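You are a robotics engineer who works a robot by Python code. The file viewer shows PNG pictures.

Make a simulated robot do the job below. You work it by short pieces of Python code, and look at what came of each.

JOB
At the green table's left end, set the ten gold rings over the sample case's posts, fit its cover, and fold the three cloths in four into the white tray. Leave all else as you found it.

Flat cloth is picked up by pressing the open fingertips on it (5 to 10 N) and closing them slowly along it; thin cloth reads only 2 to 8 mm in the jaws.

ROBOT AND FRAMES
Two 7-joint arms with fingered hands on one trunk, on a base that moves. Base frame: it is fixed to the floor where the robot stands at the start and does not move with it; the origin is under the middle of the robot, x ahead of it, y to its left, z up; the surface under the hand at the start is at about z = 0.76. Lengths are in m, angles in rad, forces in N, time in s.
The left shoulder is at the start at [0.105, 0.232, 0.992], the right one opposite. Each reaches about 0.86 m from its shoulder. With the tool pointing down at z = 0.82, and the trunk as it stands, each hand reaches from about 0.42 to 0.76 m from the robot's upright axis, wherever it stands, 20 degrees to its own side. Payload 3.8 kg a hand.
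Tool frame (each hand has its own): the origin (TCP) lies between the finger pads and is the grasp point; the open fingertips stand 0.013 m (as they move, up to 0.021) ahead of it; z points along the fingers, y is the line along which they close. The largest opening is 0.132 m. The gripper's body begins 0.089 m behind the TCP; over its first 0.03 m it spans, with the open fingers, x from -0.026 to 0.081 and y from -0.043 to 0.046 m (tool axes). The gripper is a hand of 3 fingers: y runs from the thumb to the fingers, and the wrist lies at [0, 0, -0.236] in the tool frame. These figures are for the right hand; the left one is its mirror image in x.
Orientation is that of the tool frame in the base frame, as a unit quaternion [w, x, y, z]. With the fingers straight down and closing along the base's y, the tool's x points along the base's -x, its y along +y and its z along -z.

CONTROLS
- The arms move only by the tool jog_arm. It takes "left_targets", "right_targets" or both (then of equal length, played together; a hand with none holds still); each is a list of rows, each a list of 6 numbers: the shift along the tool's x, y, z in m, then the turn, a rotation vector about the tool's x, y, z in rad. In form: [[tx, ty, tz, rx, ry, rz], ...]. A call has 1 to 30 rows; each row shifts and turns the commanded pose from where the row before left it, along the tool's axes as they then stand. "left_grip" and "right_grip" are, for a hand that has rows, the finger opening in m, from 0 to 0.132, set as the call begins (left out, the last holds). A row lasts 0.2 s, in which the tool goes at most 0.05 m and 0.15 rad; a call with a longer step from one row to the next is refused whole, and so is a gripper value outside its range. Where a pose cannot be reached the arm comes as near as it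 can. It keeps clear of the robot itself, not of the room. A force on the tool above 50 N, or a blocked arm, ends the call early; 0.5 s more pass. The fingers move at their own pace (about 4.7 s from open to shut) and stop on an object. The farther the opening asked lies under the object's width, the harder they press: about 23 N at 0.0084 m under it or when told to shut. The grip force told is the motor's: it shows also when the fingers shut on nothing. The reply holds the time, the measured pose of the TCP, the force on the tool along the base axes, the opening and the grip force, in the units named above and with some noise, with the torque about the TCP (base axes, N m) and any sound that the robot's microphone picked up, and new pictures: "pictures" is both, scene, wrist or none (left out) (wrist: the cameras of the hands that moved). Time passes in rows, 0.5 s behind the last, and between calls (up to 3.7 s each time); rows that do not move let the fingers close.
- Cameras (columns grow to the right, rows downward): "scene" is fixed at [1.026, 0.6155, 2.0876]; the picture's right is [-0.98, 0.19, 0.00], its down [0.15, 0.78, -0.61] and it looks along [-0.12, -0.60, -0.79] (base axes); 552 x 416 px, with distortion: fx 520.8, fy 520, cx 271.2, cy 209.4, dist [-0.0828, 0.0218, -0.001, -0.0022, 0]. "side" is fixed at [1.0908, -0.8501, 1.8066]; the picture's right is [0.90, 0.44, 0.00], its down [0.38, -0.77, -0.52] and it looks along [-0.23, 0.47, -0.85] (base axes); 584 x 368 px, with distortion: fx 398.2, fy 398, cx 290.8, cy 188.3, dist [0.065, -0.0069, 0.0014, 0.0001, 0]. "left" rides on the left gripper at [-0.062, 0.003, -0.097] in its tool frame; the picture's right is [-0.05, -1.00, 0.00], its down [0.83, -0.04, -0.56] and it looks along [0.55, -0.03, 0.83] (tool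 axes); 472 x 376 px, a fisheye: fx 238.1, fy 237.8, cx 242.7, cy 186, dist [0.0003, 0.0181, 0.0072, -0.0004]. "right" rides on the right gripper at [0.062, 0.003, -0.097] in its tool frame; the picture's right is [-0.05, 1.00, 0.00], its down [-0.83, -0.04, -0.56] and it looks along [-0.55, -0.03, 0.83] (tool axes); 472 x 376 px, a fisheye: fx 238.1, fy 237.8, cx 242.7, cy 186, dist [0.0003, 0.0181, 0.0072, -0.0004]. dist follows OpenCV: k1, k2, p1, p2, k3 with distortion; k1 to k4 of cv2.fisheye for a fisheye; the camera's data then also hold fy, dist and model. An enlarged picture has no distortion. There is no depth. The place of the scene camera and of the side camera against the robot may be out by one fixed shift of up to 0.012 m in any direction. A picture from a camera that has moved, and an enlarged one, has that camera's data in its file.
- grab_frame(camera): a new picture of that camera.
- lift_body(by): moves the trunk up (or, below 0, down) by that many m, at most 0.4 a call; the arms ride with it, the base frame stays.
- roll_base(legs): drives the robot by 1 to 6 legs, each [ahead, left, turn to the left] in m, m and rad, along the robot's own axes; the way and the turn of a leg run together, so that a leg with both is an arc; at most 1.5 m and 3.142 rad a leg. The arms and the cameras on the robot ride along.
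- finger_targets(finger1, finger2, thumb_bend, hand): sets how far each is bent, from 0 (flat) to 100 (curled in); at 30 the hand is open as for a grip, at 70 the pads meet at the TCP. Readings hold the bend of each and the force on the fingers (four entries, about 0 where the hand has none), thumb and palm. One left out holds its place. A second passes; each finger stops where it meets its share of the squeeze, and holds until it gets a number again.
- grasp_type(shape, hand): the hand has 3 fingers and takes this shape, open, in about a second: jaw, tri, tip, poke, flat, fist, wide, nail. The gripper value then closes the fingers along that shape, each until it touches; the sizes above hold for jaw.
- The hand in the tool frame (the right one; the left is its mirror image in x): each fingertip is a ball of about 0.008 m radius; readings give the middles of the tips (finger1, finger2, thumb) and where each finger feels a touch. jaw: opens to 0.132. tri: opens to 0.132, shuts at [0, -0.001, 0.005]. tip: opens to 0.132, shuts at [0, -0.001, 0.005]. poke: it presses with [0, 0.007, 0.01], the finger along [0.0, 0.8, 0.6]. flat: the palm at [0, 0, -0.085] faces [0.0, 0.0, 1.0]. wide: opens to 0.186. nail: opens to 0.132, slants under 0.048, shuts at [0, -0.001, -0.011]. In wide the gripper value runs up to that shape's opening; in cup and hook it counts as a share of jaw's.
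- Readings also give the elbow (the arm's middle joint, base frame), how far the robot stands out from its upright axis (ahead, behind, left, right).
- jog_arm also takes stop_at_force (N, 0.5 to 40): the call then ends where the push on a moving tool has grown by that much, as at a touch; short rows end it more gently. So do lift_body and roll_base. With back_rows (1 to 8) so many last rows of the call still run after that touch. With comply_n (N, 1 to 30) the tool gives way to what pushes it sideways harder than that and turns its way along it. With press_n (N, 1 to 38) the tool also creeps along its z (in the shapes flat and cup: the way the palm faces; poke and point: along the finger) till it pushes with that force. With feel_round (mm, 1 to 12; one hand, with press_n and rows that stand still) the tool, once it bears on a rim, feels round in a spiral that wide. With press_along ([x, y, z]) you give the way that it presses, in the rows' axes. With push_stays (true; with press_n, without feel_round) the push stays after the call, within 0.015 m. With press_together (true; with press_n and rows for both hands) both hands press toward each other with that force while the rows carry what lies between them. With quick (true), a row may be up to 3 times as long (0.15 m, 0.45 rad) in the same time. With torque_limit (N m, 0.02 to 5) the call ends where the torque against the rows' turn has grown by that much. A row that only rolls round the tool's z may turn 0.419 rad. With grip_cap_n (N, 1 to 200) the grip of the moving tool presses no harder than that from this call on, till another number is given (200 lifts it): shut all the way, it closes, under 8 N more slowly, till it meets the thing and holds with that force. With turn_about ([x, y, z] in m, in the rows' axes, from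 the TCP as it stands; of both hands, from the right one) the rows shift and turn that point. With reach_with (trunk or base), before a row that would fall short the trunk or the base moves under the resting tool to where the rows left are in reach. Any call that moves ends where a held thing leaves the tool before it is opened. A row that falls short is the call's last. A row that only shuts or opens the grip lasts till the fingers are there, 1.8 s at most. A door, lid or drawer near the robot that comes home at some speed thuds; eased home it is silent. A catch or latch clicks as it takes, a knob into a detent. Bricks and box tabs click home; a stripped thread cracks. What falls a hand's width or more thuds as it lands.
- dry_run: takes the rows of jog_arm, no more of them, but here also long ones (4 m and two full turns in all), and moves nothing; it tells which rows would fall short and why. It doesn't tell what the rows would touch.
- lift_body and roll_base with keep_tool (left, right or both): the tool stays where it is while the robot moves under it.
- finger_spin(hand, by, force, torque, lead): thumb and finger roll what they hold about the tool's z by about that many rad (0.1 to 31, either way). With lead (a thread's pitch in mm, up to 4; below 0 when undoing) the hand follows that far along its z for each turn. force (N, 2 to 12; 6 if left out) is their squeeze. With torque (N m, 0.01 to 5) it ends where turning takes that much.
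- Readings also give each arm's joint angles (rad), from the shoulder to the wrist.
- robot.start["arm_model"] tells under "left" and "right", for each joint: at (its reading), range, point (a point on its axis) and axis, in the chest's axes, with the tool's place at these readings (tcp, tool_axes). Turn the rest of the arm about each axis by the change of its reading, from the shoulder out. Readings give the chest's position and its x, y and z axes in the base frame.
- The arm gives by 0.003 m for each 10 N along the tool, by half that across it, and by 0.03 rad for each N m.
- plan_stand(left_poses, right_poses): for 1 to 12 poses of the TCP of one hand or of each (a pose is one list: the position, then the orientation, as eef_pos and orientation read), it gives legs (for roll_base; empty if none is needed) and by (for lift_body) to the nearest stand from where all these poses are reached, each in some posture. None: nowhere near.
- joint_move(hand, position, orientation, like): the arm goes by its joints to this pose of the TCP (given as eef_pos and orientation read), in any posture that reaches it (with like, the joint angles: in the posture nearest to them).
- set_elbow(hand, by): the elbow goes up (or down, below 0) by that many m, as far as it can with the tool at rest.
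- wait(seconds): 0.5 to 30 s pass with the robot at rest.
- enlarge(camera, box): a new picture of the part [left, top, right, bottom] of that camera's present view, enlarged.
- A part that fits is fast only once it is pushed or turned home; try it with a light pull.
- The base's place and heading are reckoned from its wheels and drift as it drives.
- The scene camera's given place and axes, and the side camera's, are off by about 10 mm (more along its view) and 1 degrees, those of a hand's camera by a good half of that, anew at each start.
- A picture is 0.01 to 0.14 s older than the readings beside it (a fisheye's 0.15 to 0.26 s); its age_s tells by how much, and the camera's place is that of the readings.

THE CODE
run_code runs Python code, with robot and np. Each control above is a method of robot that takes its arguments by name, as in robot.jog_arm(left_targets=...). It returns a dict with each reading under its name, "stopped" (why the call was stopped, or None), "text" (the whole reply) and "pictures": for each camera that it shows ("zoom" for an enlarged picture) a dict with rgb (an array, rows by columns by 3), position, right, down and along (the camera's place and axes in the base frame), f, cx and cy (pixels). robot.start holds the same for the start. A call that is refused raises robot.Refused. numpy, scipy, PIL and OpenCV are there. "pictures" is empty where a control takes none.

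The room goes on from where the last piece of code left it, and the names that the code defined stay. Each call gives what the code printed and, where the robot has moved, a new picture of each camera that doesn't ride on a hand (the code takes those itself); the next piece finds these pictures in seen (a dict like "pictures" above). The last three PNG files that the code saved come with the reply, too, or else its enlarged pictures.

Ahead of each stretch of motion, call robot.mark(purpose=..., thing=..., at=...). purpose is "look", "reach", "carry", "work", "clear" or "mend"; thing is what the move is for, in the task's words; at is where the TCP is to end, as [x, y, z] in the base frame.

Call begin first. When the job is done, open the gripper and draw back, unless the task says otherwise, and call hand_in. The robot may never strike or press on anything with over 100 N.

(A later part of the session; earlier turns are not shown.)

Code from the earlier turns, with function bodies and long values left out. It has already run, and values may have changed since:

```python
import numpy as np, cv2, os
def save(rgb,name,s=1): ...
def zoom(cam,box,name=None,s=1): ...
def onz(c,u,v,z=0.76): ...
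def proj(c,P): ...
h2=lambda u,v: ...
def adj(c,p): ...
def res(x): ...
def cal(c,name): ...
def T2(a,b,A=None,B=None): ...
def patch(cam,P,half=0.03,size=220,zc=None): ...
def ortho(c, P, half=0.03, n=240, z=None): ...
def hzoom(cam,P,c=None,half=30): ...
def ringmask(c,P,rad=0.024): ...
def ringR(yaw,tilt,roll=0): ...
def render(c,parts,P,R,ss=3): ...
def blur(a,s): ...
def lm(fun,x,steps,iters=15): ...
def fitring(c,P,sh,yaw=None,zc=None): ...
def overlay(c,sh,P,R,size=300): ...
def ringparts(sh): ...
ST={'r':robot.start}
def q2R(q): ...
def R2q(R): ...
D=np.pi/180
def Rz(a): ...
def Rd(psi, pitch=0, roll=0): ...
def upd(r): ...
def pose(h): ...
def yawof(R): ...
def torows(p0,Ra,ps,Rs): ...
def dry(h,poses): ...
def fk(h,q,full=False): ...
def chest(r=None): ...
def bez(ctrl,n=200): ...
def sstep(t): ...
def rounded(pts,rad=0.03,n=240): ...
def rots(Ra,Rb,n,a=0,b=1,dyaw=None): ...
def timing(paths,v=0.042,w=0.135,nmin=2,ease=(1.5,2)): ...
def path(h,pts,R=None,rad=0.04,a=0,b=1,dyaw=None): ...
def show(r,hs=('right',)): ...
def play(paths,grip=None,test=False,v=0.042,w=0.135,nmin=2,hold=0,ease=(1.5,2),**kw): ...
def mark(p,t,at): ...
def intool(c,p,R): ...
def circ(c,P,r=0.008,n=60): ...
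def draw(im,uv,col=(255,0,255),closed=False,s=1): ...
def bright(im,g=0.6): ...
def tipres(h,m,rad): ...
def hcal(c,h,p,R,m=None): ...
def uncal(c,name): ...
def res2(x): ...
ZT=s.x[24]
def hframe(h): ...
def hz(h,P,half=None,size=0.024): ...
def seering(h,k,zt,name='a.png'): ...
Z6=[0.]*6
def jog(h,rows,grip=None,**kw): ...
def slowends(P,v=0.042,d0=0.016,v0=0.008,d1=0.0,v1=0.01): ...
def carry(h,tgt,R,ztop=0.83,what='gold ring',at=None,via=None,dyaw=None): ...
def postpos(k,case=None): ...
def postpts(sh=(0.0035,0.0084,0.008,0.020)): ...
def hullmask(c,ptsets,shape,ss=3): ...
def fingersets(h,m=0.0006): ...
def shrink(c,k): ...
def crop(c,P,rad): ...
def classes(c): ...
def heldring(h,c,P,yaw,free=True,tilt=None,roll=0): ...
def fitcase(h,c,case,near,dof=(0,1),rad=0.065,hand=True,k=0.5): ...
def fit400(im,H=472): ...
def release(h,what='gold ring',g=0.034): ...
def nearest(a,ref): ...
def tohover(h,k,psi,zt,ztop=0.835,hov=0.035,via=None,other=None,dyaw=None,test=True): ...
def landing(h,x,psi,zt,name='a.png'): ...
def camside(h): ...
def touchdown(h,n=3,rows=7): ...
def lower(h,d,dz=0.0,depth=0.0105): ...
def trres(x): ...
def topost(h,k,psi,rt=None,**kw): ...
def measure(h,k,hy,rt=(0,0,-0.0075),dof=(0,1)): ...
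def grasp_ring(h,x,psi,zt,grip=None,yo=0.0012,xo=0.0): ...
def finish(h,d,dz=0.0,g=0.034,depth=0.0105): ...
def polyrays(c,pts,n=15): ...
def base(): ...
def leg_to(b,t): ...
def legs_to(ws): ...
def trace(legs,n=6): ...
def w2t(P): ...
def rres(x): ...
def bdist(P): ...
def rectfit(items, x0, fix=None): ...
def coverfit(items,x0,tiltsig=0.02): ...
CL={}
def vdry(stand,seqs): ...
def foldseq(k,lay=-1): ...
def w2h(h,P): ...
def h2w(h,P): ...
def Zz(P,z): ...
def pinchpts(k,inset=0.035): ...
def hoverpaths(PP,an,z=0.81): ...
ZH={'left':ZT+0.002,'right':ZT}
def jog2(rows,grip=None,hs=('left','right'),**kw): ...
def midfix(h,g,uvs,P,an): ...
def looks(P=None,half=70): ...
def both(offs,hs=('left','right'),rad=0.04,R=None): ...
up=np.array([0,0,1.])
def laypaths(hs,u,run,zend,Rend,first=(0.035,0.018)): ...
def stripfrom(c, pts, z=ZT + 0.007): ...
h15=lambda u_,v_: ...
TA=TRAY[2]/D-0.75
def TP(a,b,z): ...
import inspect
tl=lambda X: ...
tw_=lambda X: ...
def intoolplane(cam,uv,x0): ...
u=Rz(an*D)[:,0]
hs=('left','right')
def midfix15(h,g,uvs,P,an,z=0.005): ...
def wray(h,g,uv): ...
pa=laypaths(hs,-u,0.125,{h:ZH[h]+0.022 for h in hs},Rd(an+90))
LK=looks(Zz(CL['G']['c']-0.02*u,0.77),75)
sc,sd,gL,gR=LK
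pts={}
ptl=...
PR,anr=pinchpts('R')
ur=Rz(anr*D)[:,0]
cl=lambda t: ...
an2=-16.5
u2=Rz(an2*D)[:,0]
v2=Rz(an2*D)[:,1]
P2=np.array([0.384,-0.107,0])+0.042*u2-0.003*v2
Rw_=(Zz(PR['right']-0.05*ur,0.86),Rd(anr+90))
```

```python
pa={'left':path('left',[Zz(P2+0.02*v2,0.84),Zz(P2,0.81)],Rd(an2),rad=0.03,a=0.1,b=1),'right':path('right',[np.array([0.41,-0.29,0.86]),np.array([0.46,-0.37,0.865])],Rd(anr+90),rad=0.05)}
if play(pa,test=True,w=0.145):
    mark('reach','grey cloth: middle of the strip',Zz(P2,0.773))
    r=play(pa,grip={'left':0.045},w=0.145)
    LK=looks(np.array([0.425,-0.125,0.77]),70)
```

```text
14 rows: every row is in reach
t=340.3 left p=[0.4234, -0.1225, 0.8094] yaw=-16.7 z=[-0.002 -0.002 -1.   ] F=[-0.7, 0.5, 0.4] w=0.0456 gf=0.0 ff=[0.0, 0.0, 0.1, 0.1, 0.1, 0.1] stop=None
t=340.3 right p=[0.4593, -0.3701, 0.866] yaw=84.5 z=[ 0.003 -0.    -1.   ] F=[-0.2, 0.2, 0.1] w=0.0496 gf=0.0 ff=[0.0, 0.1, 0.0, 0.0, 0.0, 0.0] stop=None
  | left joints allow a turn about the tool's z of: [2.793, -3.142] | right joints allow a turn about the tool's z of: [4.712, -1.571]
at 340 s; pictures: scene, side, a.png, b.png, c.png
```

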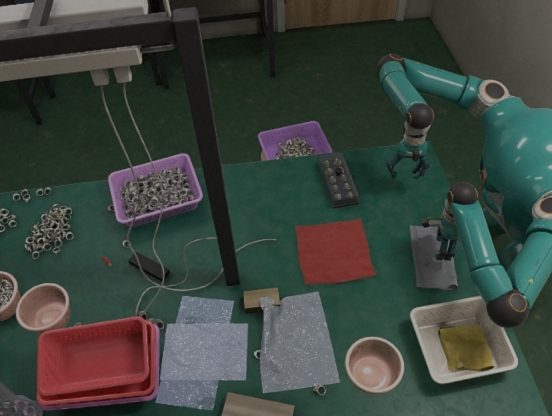

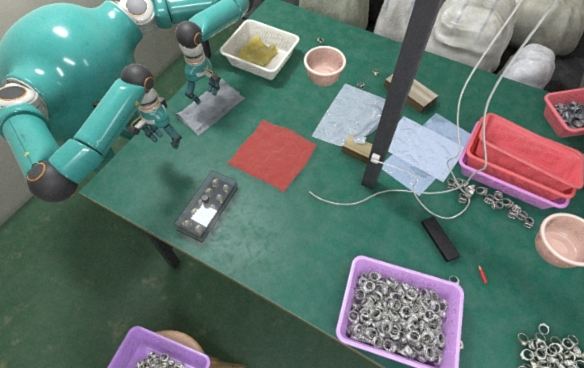

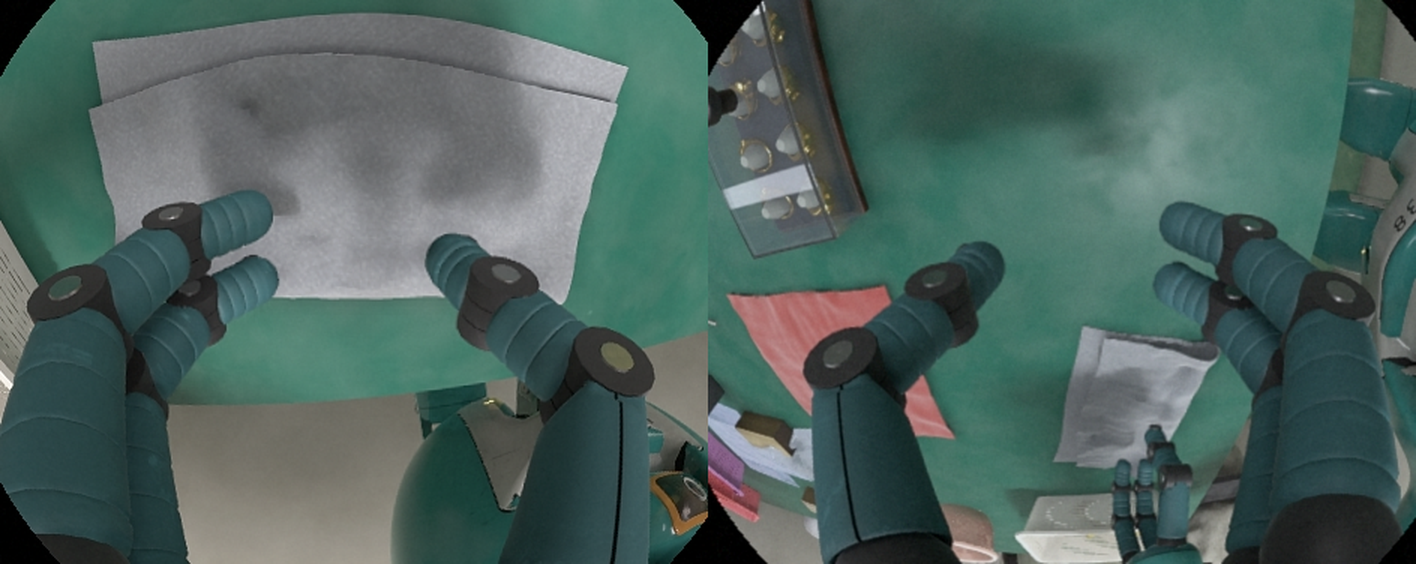

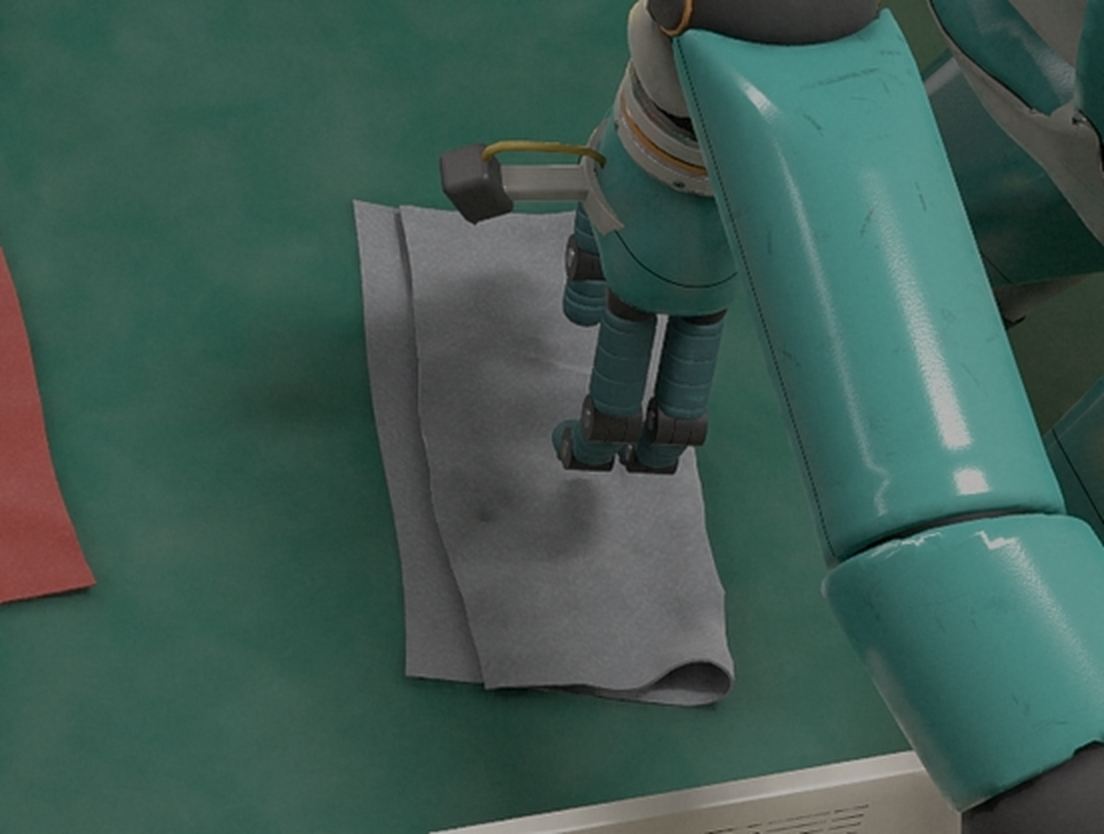

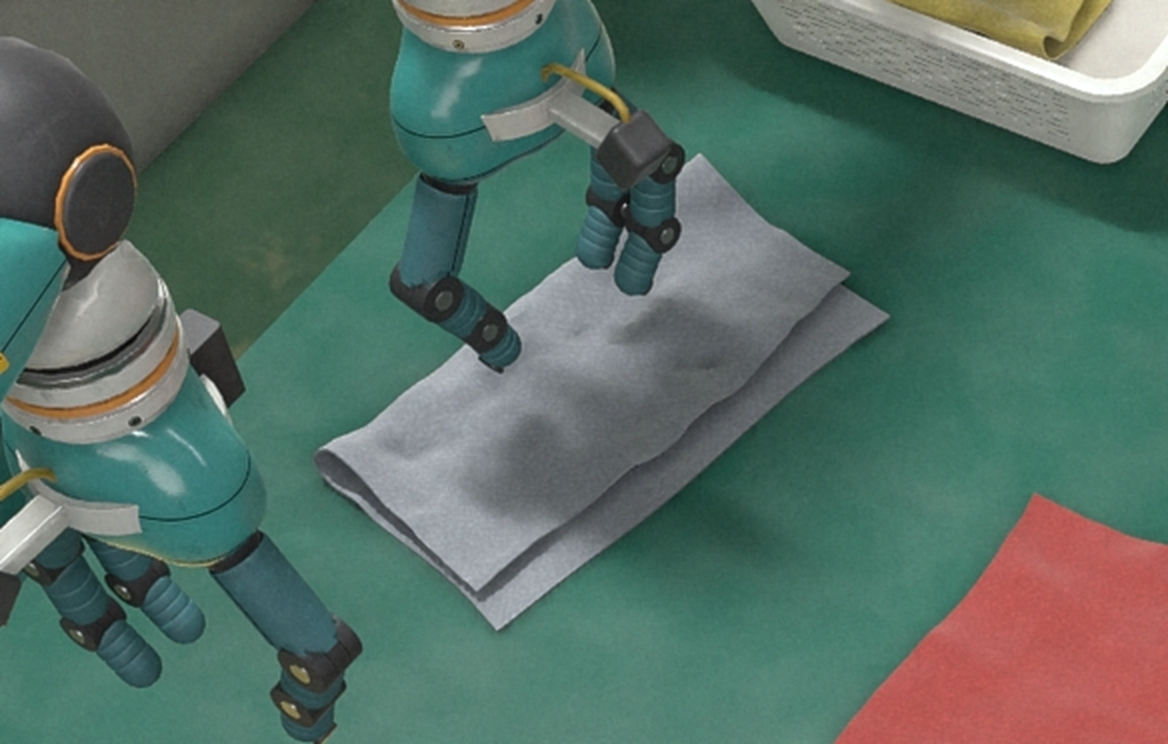

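```python
sc,sd,gL,gR=LK
R2=Rz(an2*D);rel=lambda X:np.round(((X-P2)@R2)[:2],4)
for nm,uv,z in [('bot+',(93,43),0.003),('top+',(89,110),0.007),('bot-',(628,68),0.003),('top-',(617,103),0.008),('cr mid',(350,298),0.013),('cr-',(566,303),0.015),('side+ mid',(113,215),0.01),('side- mid',(585,200),0.01),('bot mid',(360,14),0.003),('top mid',(340,54),0.01)]:
    print(nm,rel(onz(gL,*h15(*uv),ZH['left']+z)))
```

```text
bot+ [0.0737 0.1113]
top+ [0.0455 0.1151]
bot- [ 0.0735 -0.1113]
top- [ 0.057  -0.1053]
cr mid [-0.0422  0.0001]
cr- [-0.0402 -0.1071]
side+ mid [-0.0034  0.1116]
side- mid [ 0.0124 -0.1002]
bot mid [0.0735 0.001 ]
top mid [0.058 0.007]
at 340 s; pictures: none, as the robot has not moved
```

```python
r=play({'left':path('left',[Zz(P2,ZH['left']+0.023)],Rd(an2))},v=0.014)
mark('work','grey cloth: pinch up the strip',Zz(P2,0.773))
r=jog('left',[Z6]*7,press_n=7)
r=jog('left',[Z6]*12,grip=0,press_n=7,grip_cap_n=7.5)
LK=looks(np.array([0.425,-0.125,0.77]),70)
```

```text
t=341.4 left p=[0.4228, -0.1213, 0.7807] yaw=-16.6 z=[-0.001  0.006 -1.   ] F=[-0.5, 0.5, 0.4] w=0.0456 gf=0.1 ff=[0.0, 0.0, 0.1, 0.0, 0.1, 0.1] stop=None
  | left joints allow a turn about the tool's z of: [2.793, -3.142]
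t=343.0 left p=[0.4231, -0.1215, 0.7736] yaw=-16.6 z=[ 0.001  0.006 -1.   ] F=[-0.7, 1.0, 6.8] w=0.0447 gf=0.2 ff=[0.1, 0.1, 0.1, 0.0, 0.0, 0.0] stop=None
  | left joints allow a turn about the tool's z of: [2.793, -3.142]
t=348.2 left p=[0.4234, -0.1217, 0.7739] yaw=-16.6 z=[ 0.001  0.006 -1.   ] F=[-0.6, 0.3, 8.0] w=0.0 gf=7.6 ff=[0.1, 0.0, 0.1, 0.0, 0.0, 0.0] stop=None
  | left joints allow a turn about the tool's z of: [2.793, -3.142]
at 348 s; pictures: scene, side, a.png, b.png, c.png
```

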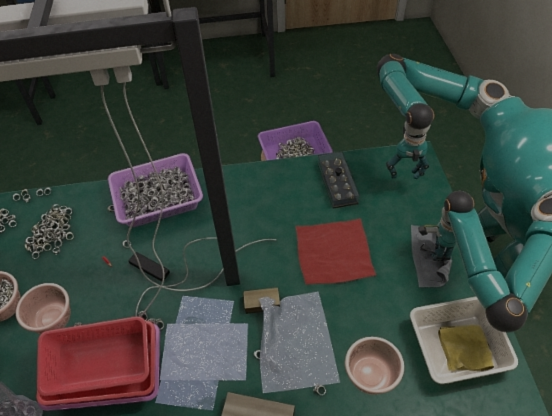

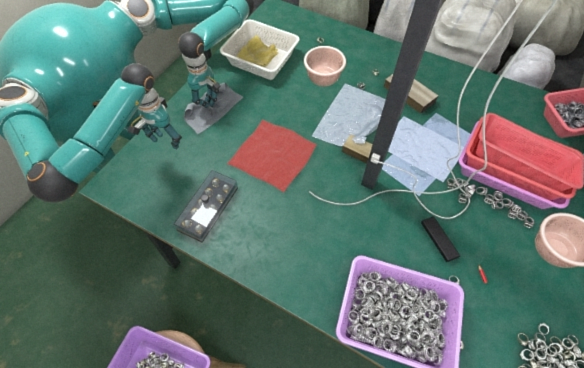

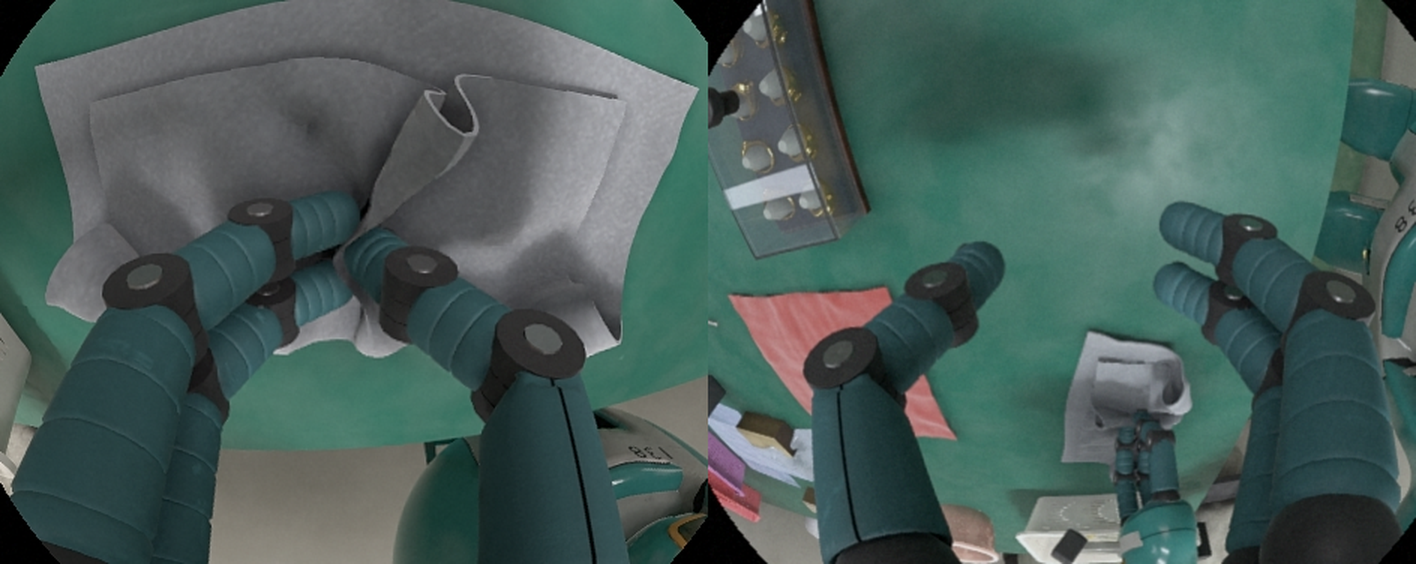

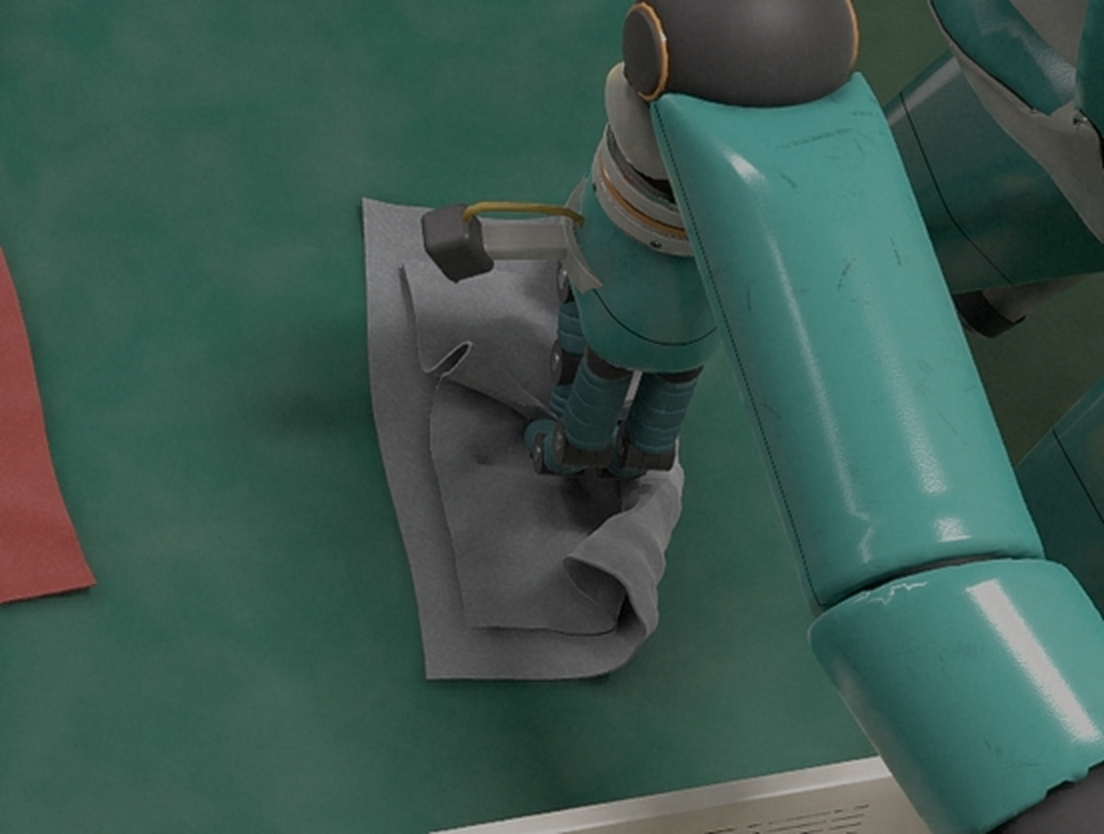

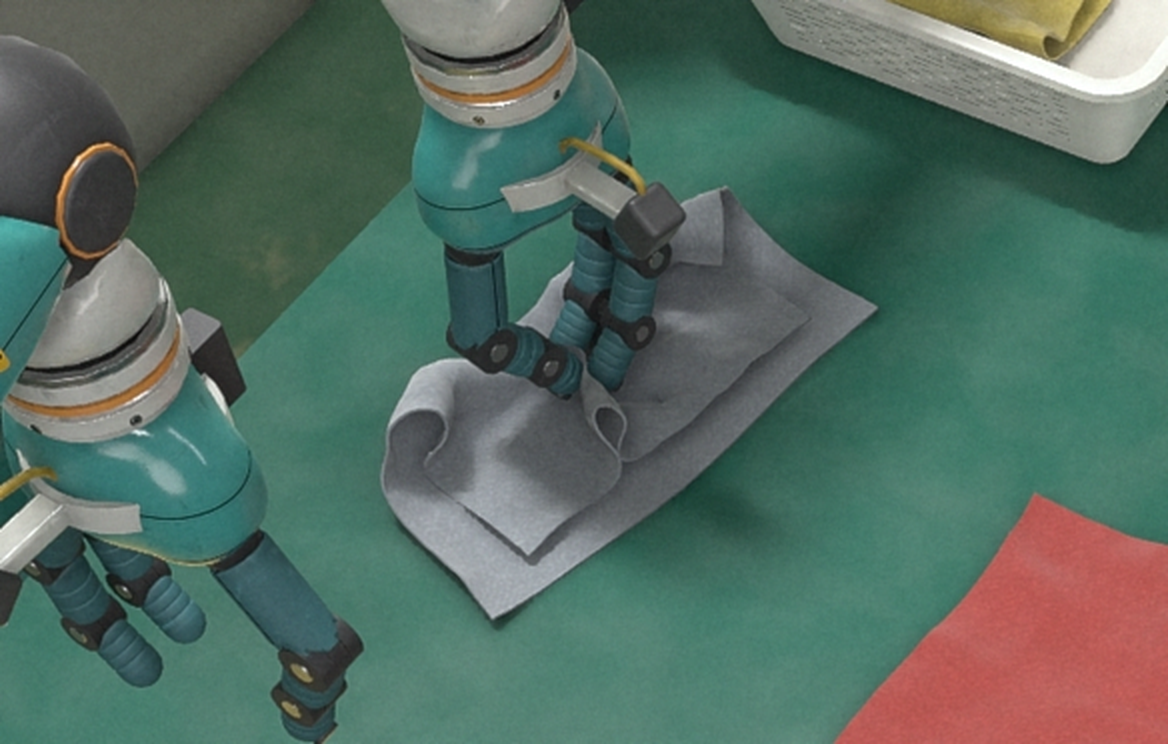

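```python
mark('mend','grey cloth: spread the upper layer again',Zz(P2,0.773))
r=jog('left',[Z6]*9,grip=0.048,press_n=5,grip_cap_n=200)
r=play({'left':path('left',[Zz(P2+0.01*u2,0.82)])},v=0.025)
LK=looks(np.array([0.425,-0.125,0.77]),70)
```

```text
t=351.0 left p=[0.4233, -0.1213, 0.7721] yaw=-16.6 z=[ 0.001  0.006 -1.   ] F=[-0.8, 0.7, 5.9] w=0.0195 gf=0.8 ff=[0.1, 0.0, 0.1, 0.0, 0.1, 0.1] stop=None
  | left joints allow a turn about the tool's z of: [2.793, -3.142]
t=352.3 left p=[0.4328, -0.1247, 0.8186] yaw=-16.6 z=[ 0.003  0.008 -1.   ] F=[-0.7, 0.4, 0.0] w=0.0476 gf=0.0 ff=[0.0, 0.1, 0.0, 0.0, 0.0, 0.0] stop=None
  | left joints allow a turn about the tool's z of: [2.793, -3.142]
at 352 s; pictures: scene, side, a.png, b.png, c.png
```

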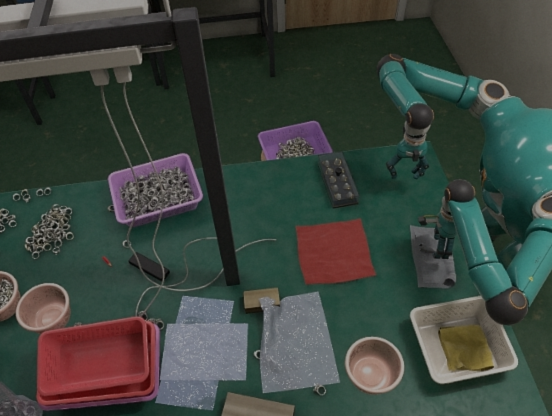

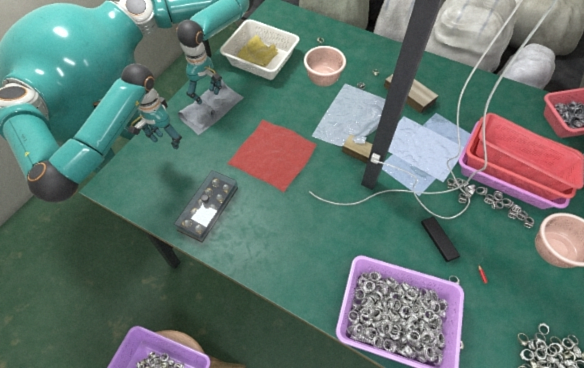

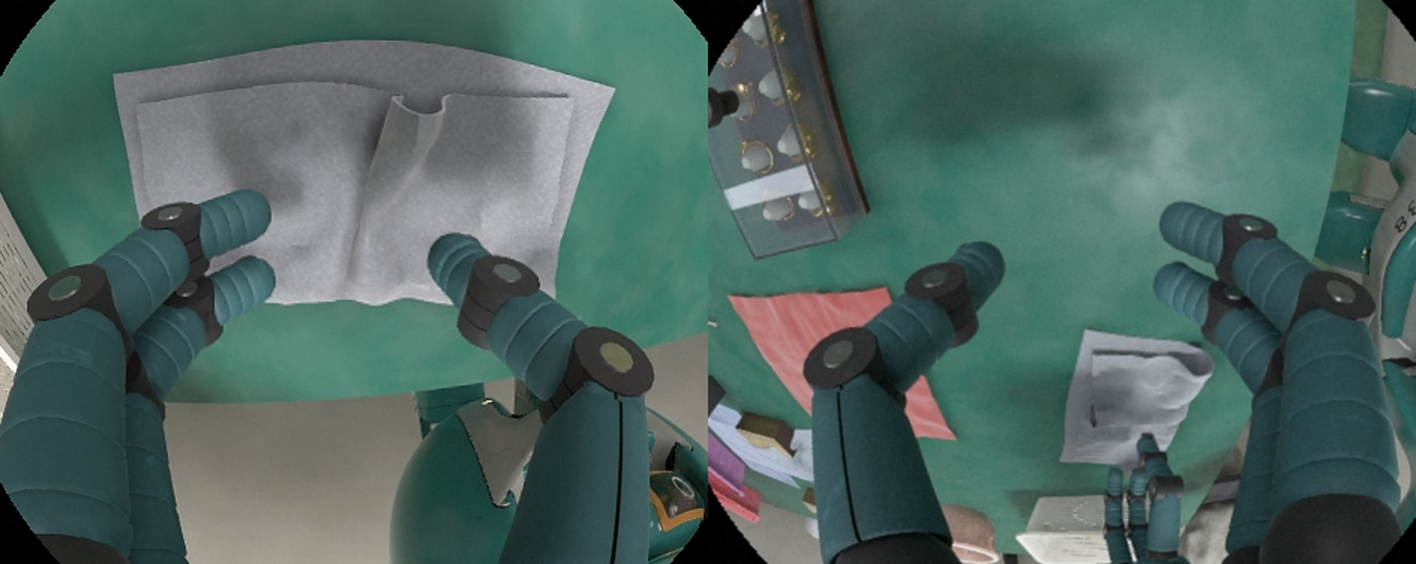

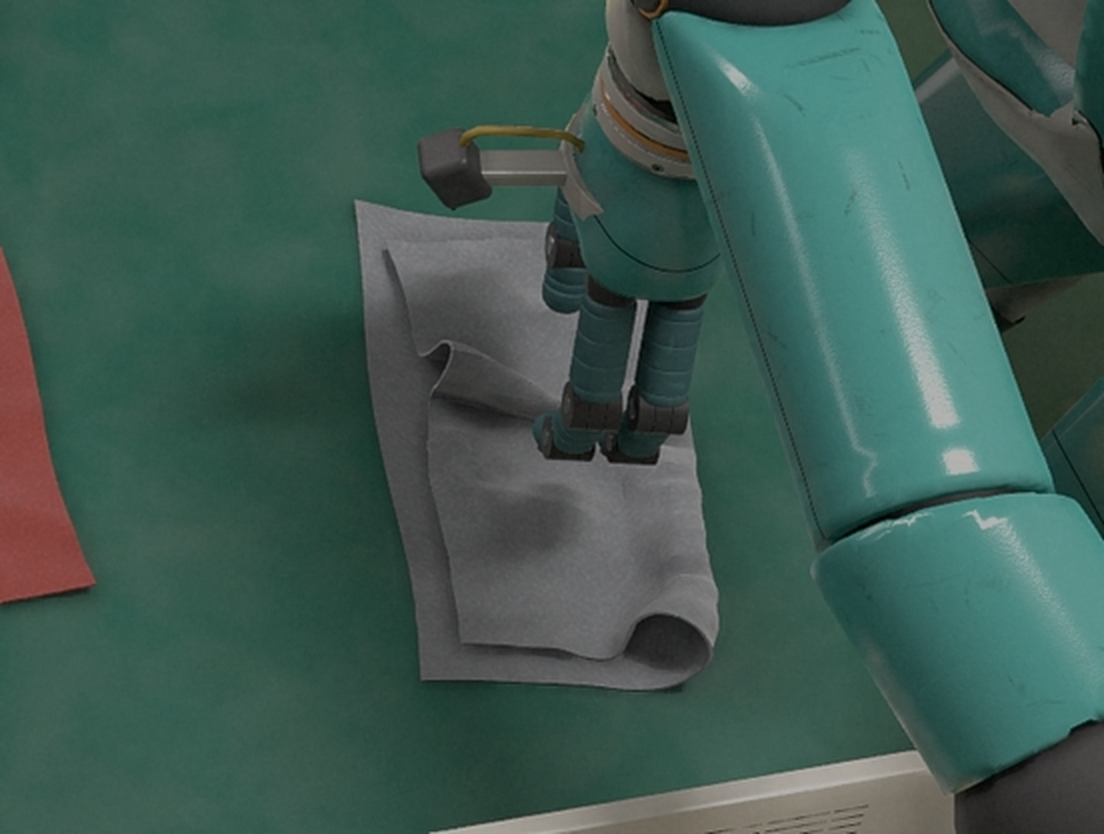

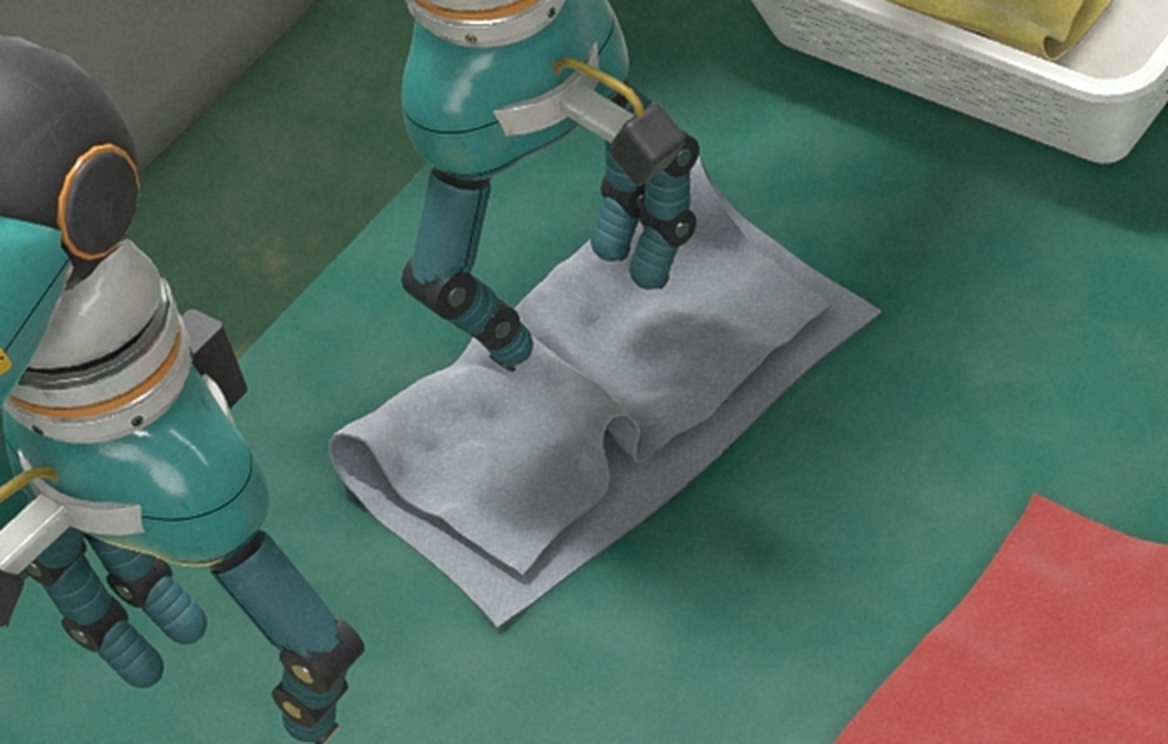

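```python
sc,sd,gL,gR=LK
for nm,uv,z in [('bot+',(113,74),0.003),('top+',(138,102),0.007),('bot-',(615,89),0.003),('top-',(569,98),0.008),('cr mid',(365,303),0.012),('cr +',(280,303),0.012),('cr -',(445,303),0.012),('bot +3',(280,47),0.003),('bot mid',(365,40),0.003),('bot -3',(450,46),0.003),('top +3',(280,84),0.008),('top mid',(360,89),0.008),('ruck a',(395,96),0.008),('ruck top',(422,114),0.027),('ruck b',(448,94),0.008)]:
    print(nm,rel(onz(gL,*h15(*uv),ZH['left']+z)))
l2r=lambda P:w2h('right',h2w('left',P))
PB=P2+0.066*u2+0.001*v2;PA=l2r(P2-0.024*u2+0.001*v2)
print(PA,PB,np.linalg.norm(h2w('right',PA)-h2w('left',PB)))
for la,lb in((12,0),(16,0),(20,0),(24,0)):
    seq={'left':[(Zz(PB,0.83),Rd(an2,-lb)),(Zz(PB,0.83),Rd(an2,-lb)),(Zz(PB,0.773),Rd(an2,-lb)),(Zz(PB,0.955),Rd(an2,-lb))],
     'right':[(Zz(PA-0.15*v2,0.85),Rd(an2,la)),(Zz(PA,0.83),Rd(an2,la)),(Zz(PA,0.771),Rd(an2,la)),(Zz(PA,0.953),Rd(an2,la))]}
    print(la,lb,vdry(base(),seq))
z2=cal(zoom('side',[40,120,260,300]),'side');save(bright(z2['rgb'],0.6),'c.png',2)
```

```text
bot+ [0.0685 0.1112]
top+ [0.0541 0.0962]
bot- [ 0.0733 -0.1115]
top- [ 0.0634 -0.085 ]
cr mid [-0.0427 -0.0062]
cr + [-0.0452  0.0358]
cr - [-0.0408 -0.0456]
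bot +3 [0.0712 0.0326]
bot mid [0.0742 0.    ]
bot -3 [ 0.075  -0.0327]
top +3 [0.0563 0.0314]
top mid [0.0546 0.0009]
ruck a [ 0.0528 -0.0125]
ruck top [ 0.0488 -0.0204]
ruck b [ 0.0557 -0.0328]
[ 0.4079 -0.116   0.    ] [ 0.487  -0.1396  0.    ] 0.09000000000000001
12 0 every row is in reach
16 0 every row is in reach
20 0 every row is in reach
24 0 every row is in reach
at 352 s; pictures: scene, side, c.png
```

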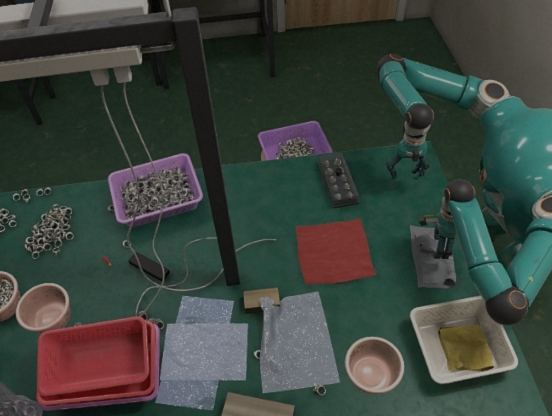

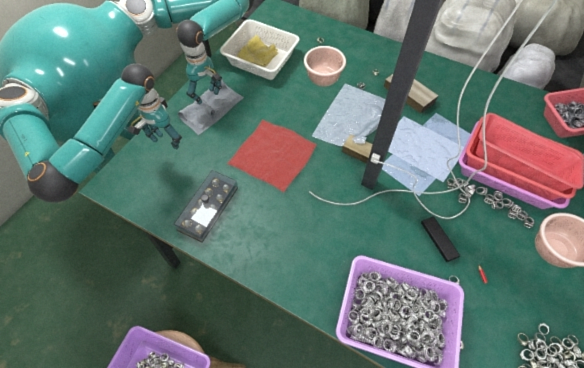

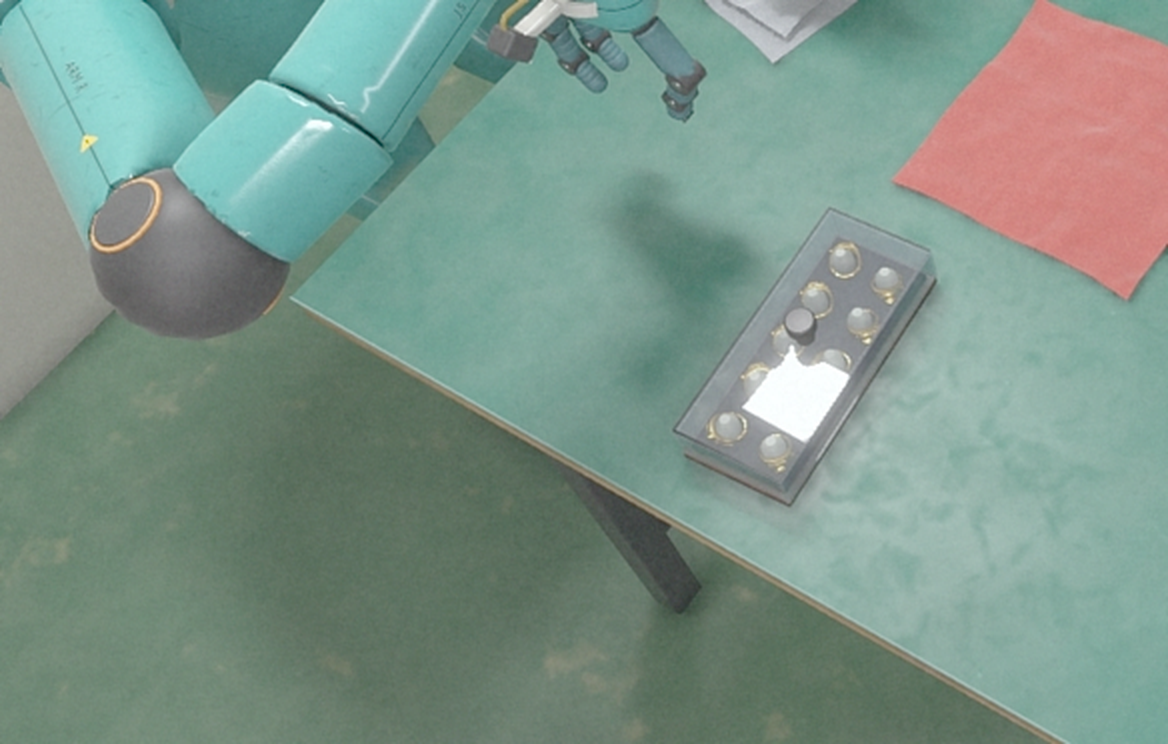

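```python
print('leg foot',onz(z2,*h2(682,613),0.0),onz(z2,*h2(703,588),0.0),'table corner',onz(z2,*h2(291,297),ZT))
for la,lb in((0,0),(4,0),(8,0)):
    seq={'left':[(Zz(PB,0.83),Rd(an2,-lb)),(Zz(PB,0.83),Rd(an2,-lb)),(Zz(PB,0.773),Rd(an2,-lb))],
     'right':[(Zz(PA-0.15*v2,0.85),Rd(an2,la)),(Zz(PA,0.83),Rd(an2,la)),(Zz(PA,0.771),Rd(an2,la))]}
    print(la,lb,vdry(base(),seq))
for st in [(0.052,-0.12,-0.076),(0.06,-0.12,0.0),(0.06,-0.15,0.0),(0.06,-0.18,0.05),(0.075,-0.13,0.0),(0.06,-0.10,0.0)]:
    dB=np.array([st[0]-0.052,st[1]+0.266,0])
    seq={'left':[(Zz(PB+dB,0.955),Rd(an2))]*2+[(TP(0.04,-0.055,0.955),Rd(TA)),(TP(0.04,0.045,0.80),Rd(TA))],
     'right':[(Zz(PA+dB-0.15*v2,0.95),Rd(an2,16)),(Zz(PA+dB,0.953),Rd(an2,16)),(l2r(TP(-0.05,-0.055,0.953)),Rd(TA,16)),(l2r(TP(-0.05,0.045,0.80)),Rd(TA,16))]}
    print(st,'tray',vdry(st,seq)[:200])
    for ro in (0,-8):
        print('   red',ro,vdry(st,{h:[(Zz(PR[h],0.83),Rd(anr+90,0,ro)),(Zz(PR[h],0.772),Rd(anr+90,0,ro)),(Zz(PR[h]-0.02*ur,0.887),Rd(anr+90,0,ro))] for h in hs})[:200])
```

```text
leg foot [ 0.3279 -0.5159  0.    ] [ 0.3327 -0.4804  0.    ] table corner [ 0.2517 -0.5829  0.7556]
0 0 every row is in reach
4 0 every row is in reach
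8 0 every row is in reach
(0.052, -0.12, -0.076) tray right hand would fall short: row 4 (row 4: joint 2 at its end (1 is at the shoulder); short by 0.006 m and 0.0 rad; no clear posture reaches the last pose from here; it does with the base 0.071 m ahea
   red 0 every row is in reach
   red -8 every row is in reach
(0.06, -0.12, 0.0) tray every row is in reach
   red 0 every row is in reach
   red -8 every row is in reach
(0.06, -0.15, 0.0) tray right hand would fall short: row 4 (row 4: joint 2 at its end (1 is at the shoulder); short by 0.022 m and 0.0 rad; no clear posture reaches the last pose from here; it does with the base 0.071 m ahea
   red 0 every row is in reach
   red -8 every row is in reach
(0.06, -0.18, 0.05) tray right hand would fall short: row 4 (row 4: joint 2 at its end (1 is at the shoulder); short by 0.056 m and 0.0 rad; no clear posture reaches the last pose from here; it does with the base 0.141 m ahea
   red 0 every row is in reach
   red -8 every row is in reach
(0.075, -0.13, 0.0) tray every row is in reach
   red 0 every row is in reach
   red -8 every row is in reach
(0.06, -0.1, 0.0) tray every row is in reach
   red 0 left hand would fall short: row 1, 2 (row 1: the arm is stretched; short by 0.007 m and 0.035 rad; another posture of the arm reaches the last pose; with reach_with the robot looks for a place from wh
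   red -8 every row is in reach
at 352 s; pictures: scene, side
```

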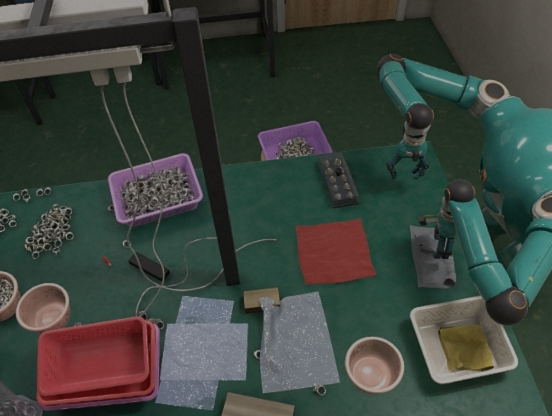

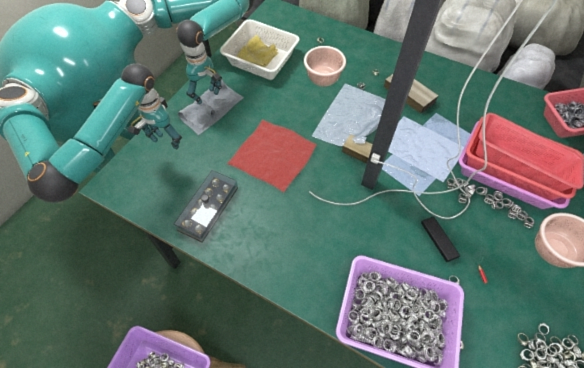

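```python
p,R=pose('right');pw=h2w('right',p);Rw=Rz(0.75*D)@R
LK2=looks(pw+0.13*up,55);sc,sd=LK2[:2]
def ovl(cam,name):
    im=bright(cam['rgb'],0.8).copy()
    for x in(-0.04,-0.05):
        draw(im,proj(cam,np.array([pw+Rw@np.array([x,0,-z]) for z in(0.09,0.25)])),(255,0,255) if x==-0.04 else (255,255,0))
    draw(im,proj(cam,np.array([pw+Rw@np.array([0,0,-z]) for z in(0,0.25)])),(0,255,255))
    save(im,name,2)
ovl(sc,'b.png');ovl(sd,'c.png')
```

```text
at 352 s; pictures: a.png, b.png, c.png
```

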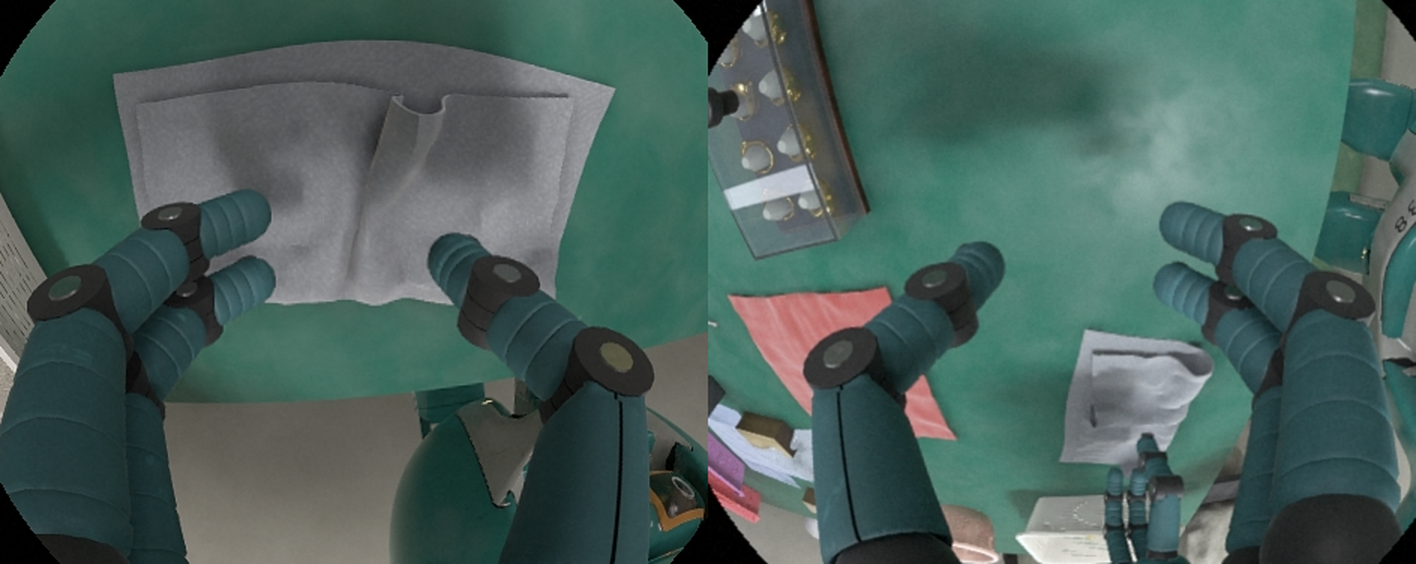

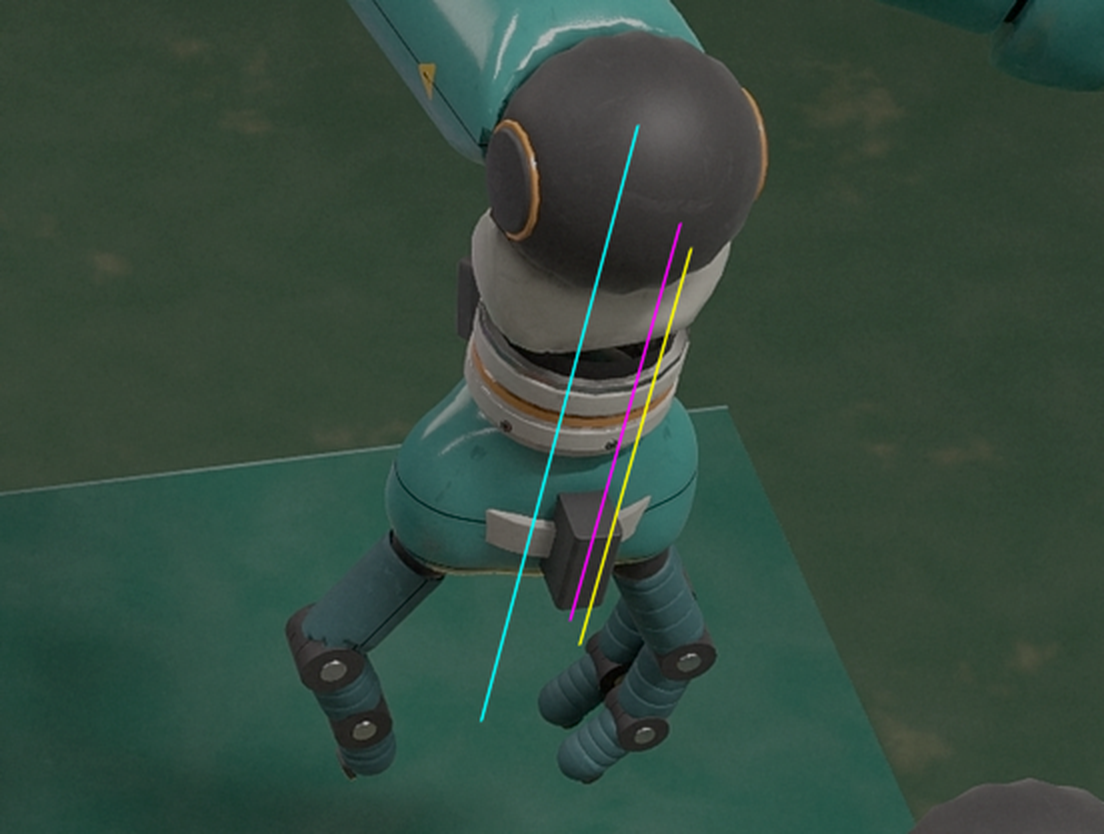

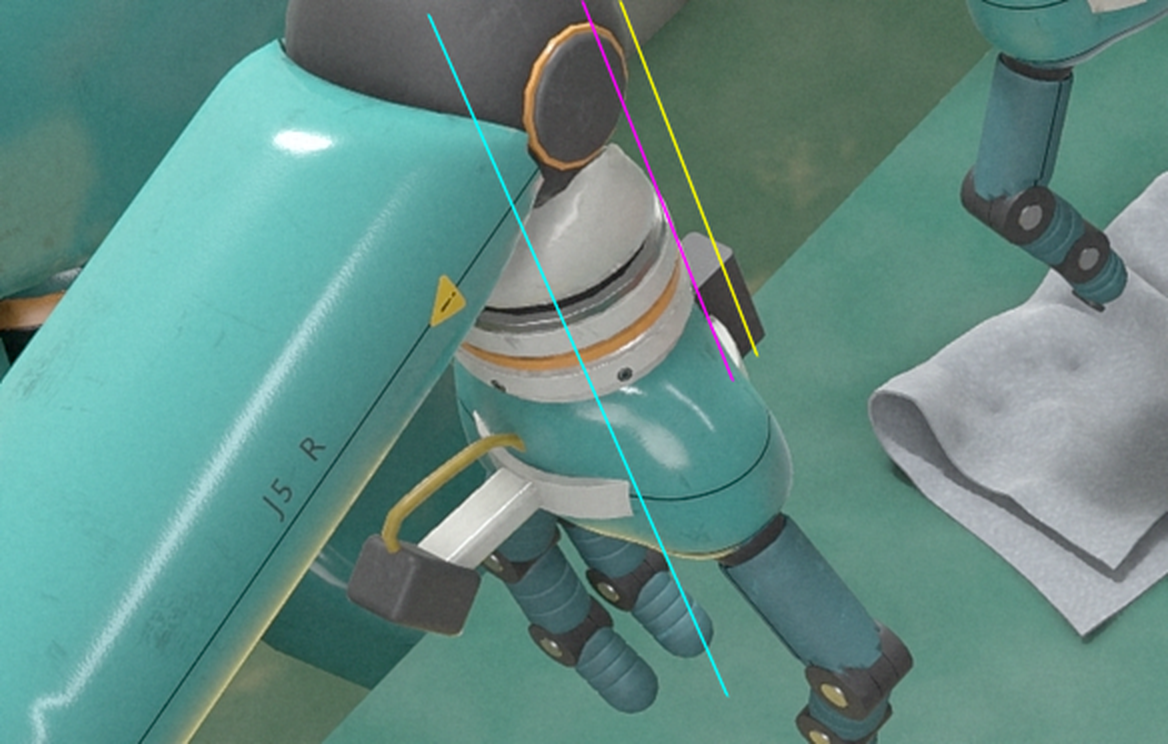

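```python
r=ST['r'];print(r['left_elbow'],r['right_elbow'],r['chest position'])
PB=P2+0.0688*u2-0.001*v2;PA=l2r(P2-0.028*u2-0.001*v2)
RB=Rd(an2-3);RA=Rd(an2-3.5,10,2)
def segd(P,A,B):
    t=np.clip((P-A)@(B-A)/((B-A)@(B-A)),0,1);return np.linalg.norm(P-A-t*(B-A)),t
wL=Zz(PB,0.773)-0.236*RB[:,2];wR=Zz(PA,0.771)-0.236*RA[:,2]
pl,Rl=pose('left');wl0=pl-0.236*Rl[:,2]
for f in(0.3,0.7):
    eL=np.array(r['left_elbow'])+f*(wL-wl0);print(wL,wR,np.linalg.norm(wL-wR),segd(wR,wL,eL))
pa={'left':path('left',[Zz(PB,0.82),Zz(PB,0.805)],RB,rad=0.02),'right':path('right',[Zz(PA-0.13*v2-0.01*u2,0.85),Zz(PA-0.03*v2-0.004*u2,0.825),Zz(PA-0.004*u2,0.805)],RA,rad=0.04,b=0.62)}
play(pa,test=True,w=0.145)
```

```text
[0.4269, 0.165, 0.9869] [0.4212, -0.6597, 1.042] [0.1117, -0.2709, 0.9809]
[ 0.4891 -0.1423  1.009 ] [ 0.3622 -0.1105  1.0033] 0.13099481728187468 (np.float64(0.12086013841283587), np.float64(0.16403812407244572))
[ 0.4891 -0.1423  1.009 ] [ 0.3622 -0.1105  1.0033] 0.13099481728187468 (np.float64(0.12420701008240889), np.float64(0.13783991438402224))
17 rows: every row is in reach
at 352 s; pictures: scene, side
```

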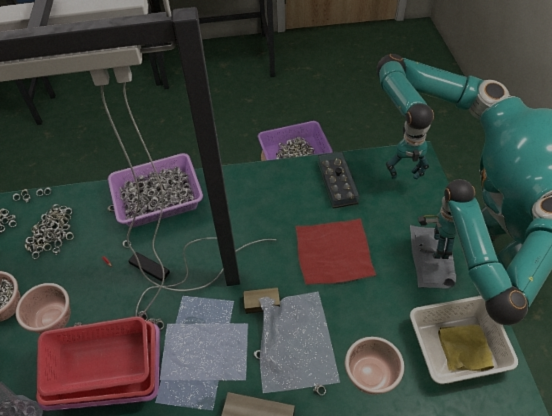

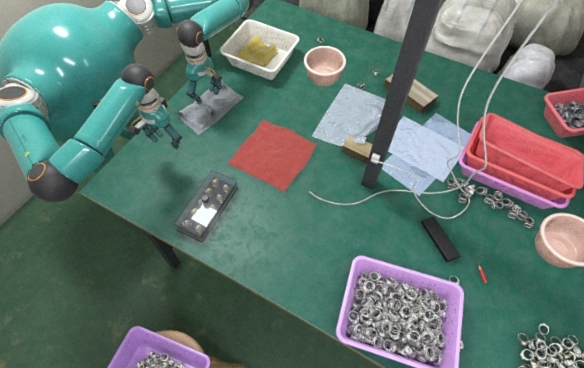

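```python
mark('reach','grey cloth: crease and lower rim',Zz(PB,0.773))
r=play(pa,grip={'left':0.045,'right':0.045},w=0.145)
LK=looks(np.array([0.425,-0.125,0.80]),70)
print(r['left_elbow'],r['right_elbow'])
```

```text
t=356.1 left p=[0.4893, -0.1421, 0.8052] yaw=-19.5 z=[-0.004 -0.001 -1.   ] F=[-0.5, 0.4, 0.2] w=0.0451 gf=0.0 ff=[0.0, 0.1, 0.0, 0.0, 0.0, 0.1] stop=None
t=356.1 right p=[0.3986, -0.1155, 0.8043] yaw=-19.9 z=[ 0.182 -0.025 -0.983] F=[-0.1, -0.4, 0.4] w=0.0455 gf=0.1 ff=[0.0, 0.1, 0.0, 0.0, 0.0, 0.0] stop=None
  | left joints allow a turn about the tool's z of: [2.618, -3.316] | right joints allow a turn about the tool's z of: [2.443, -3.665]
[0.44, 0.147, 0.9838] [0.4331, -0.3961, 1.0752]
at 356 s; pictures: scene, side, a.png, b.png, c.png
```

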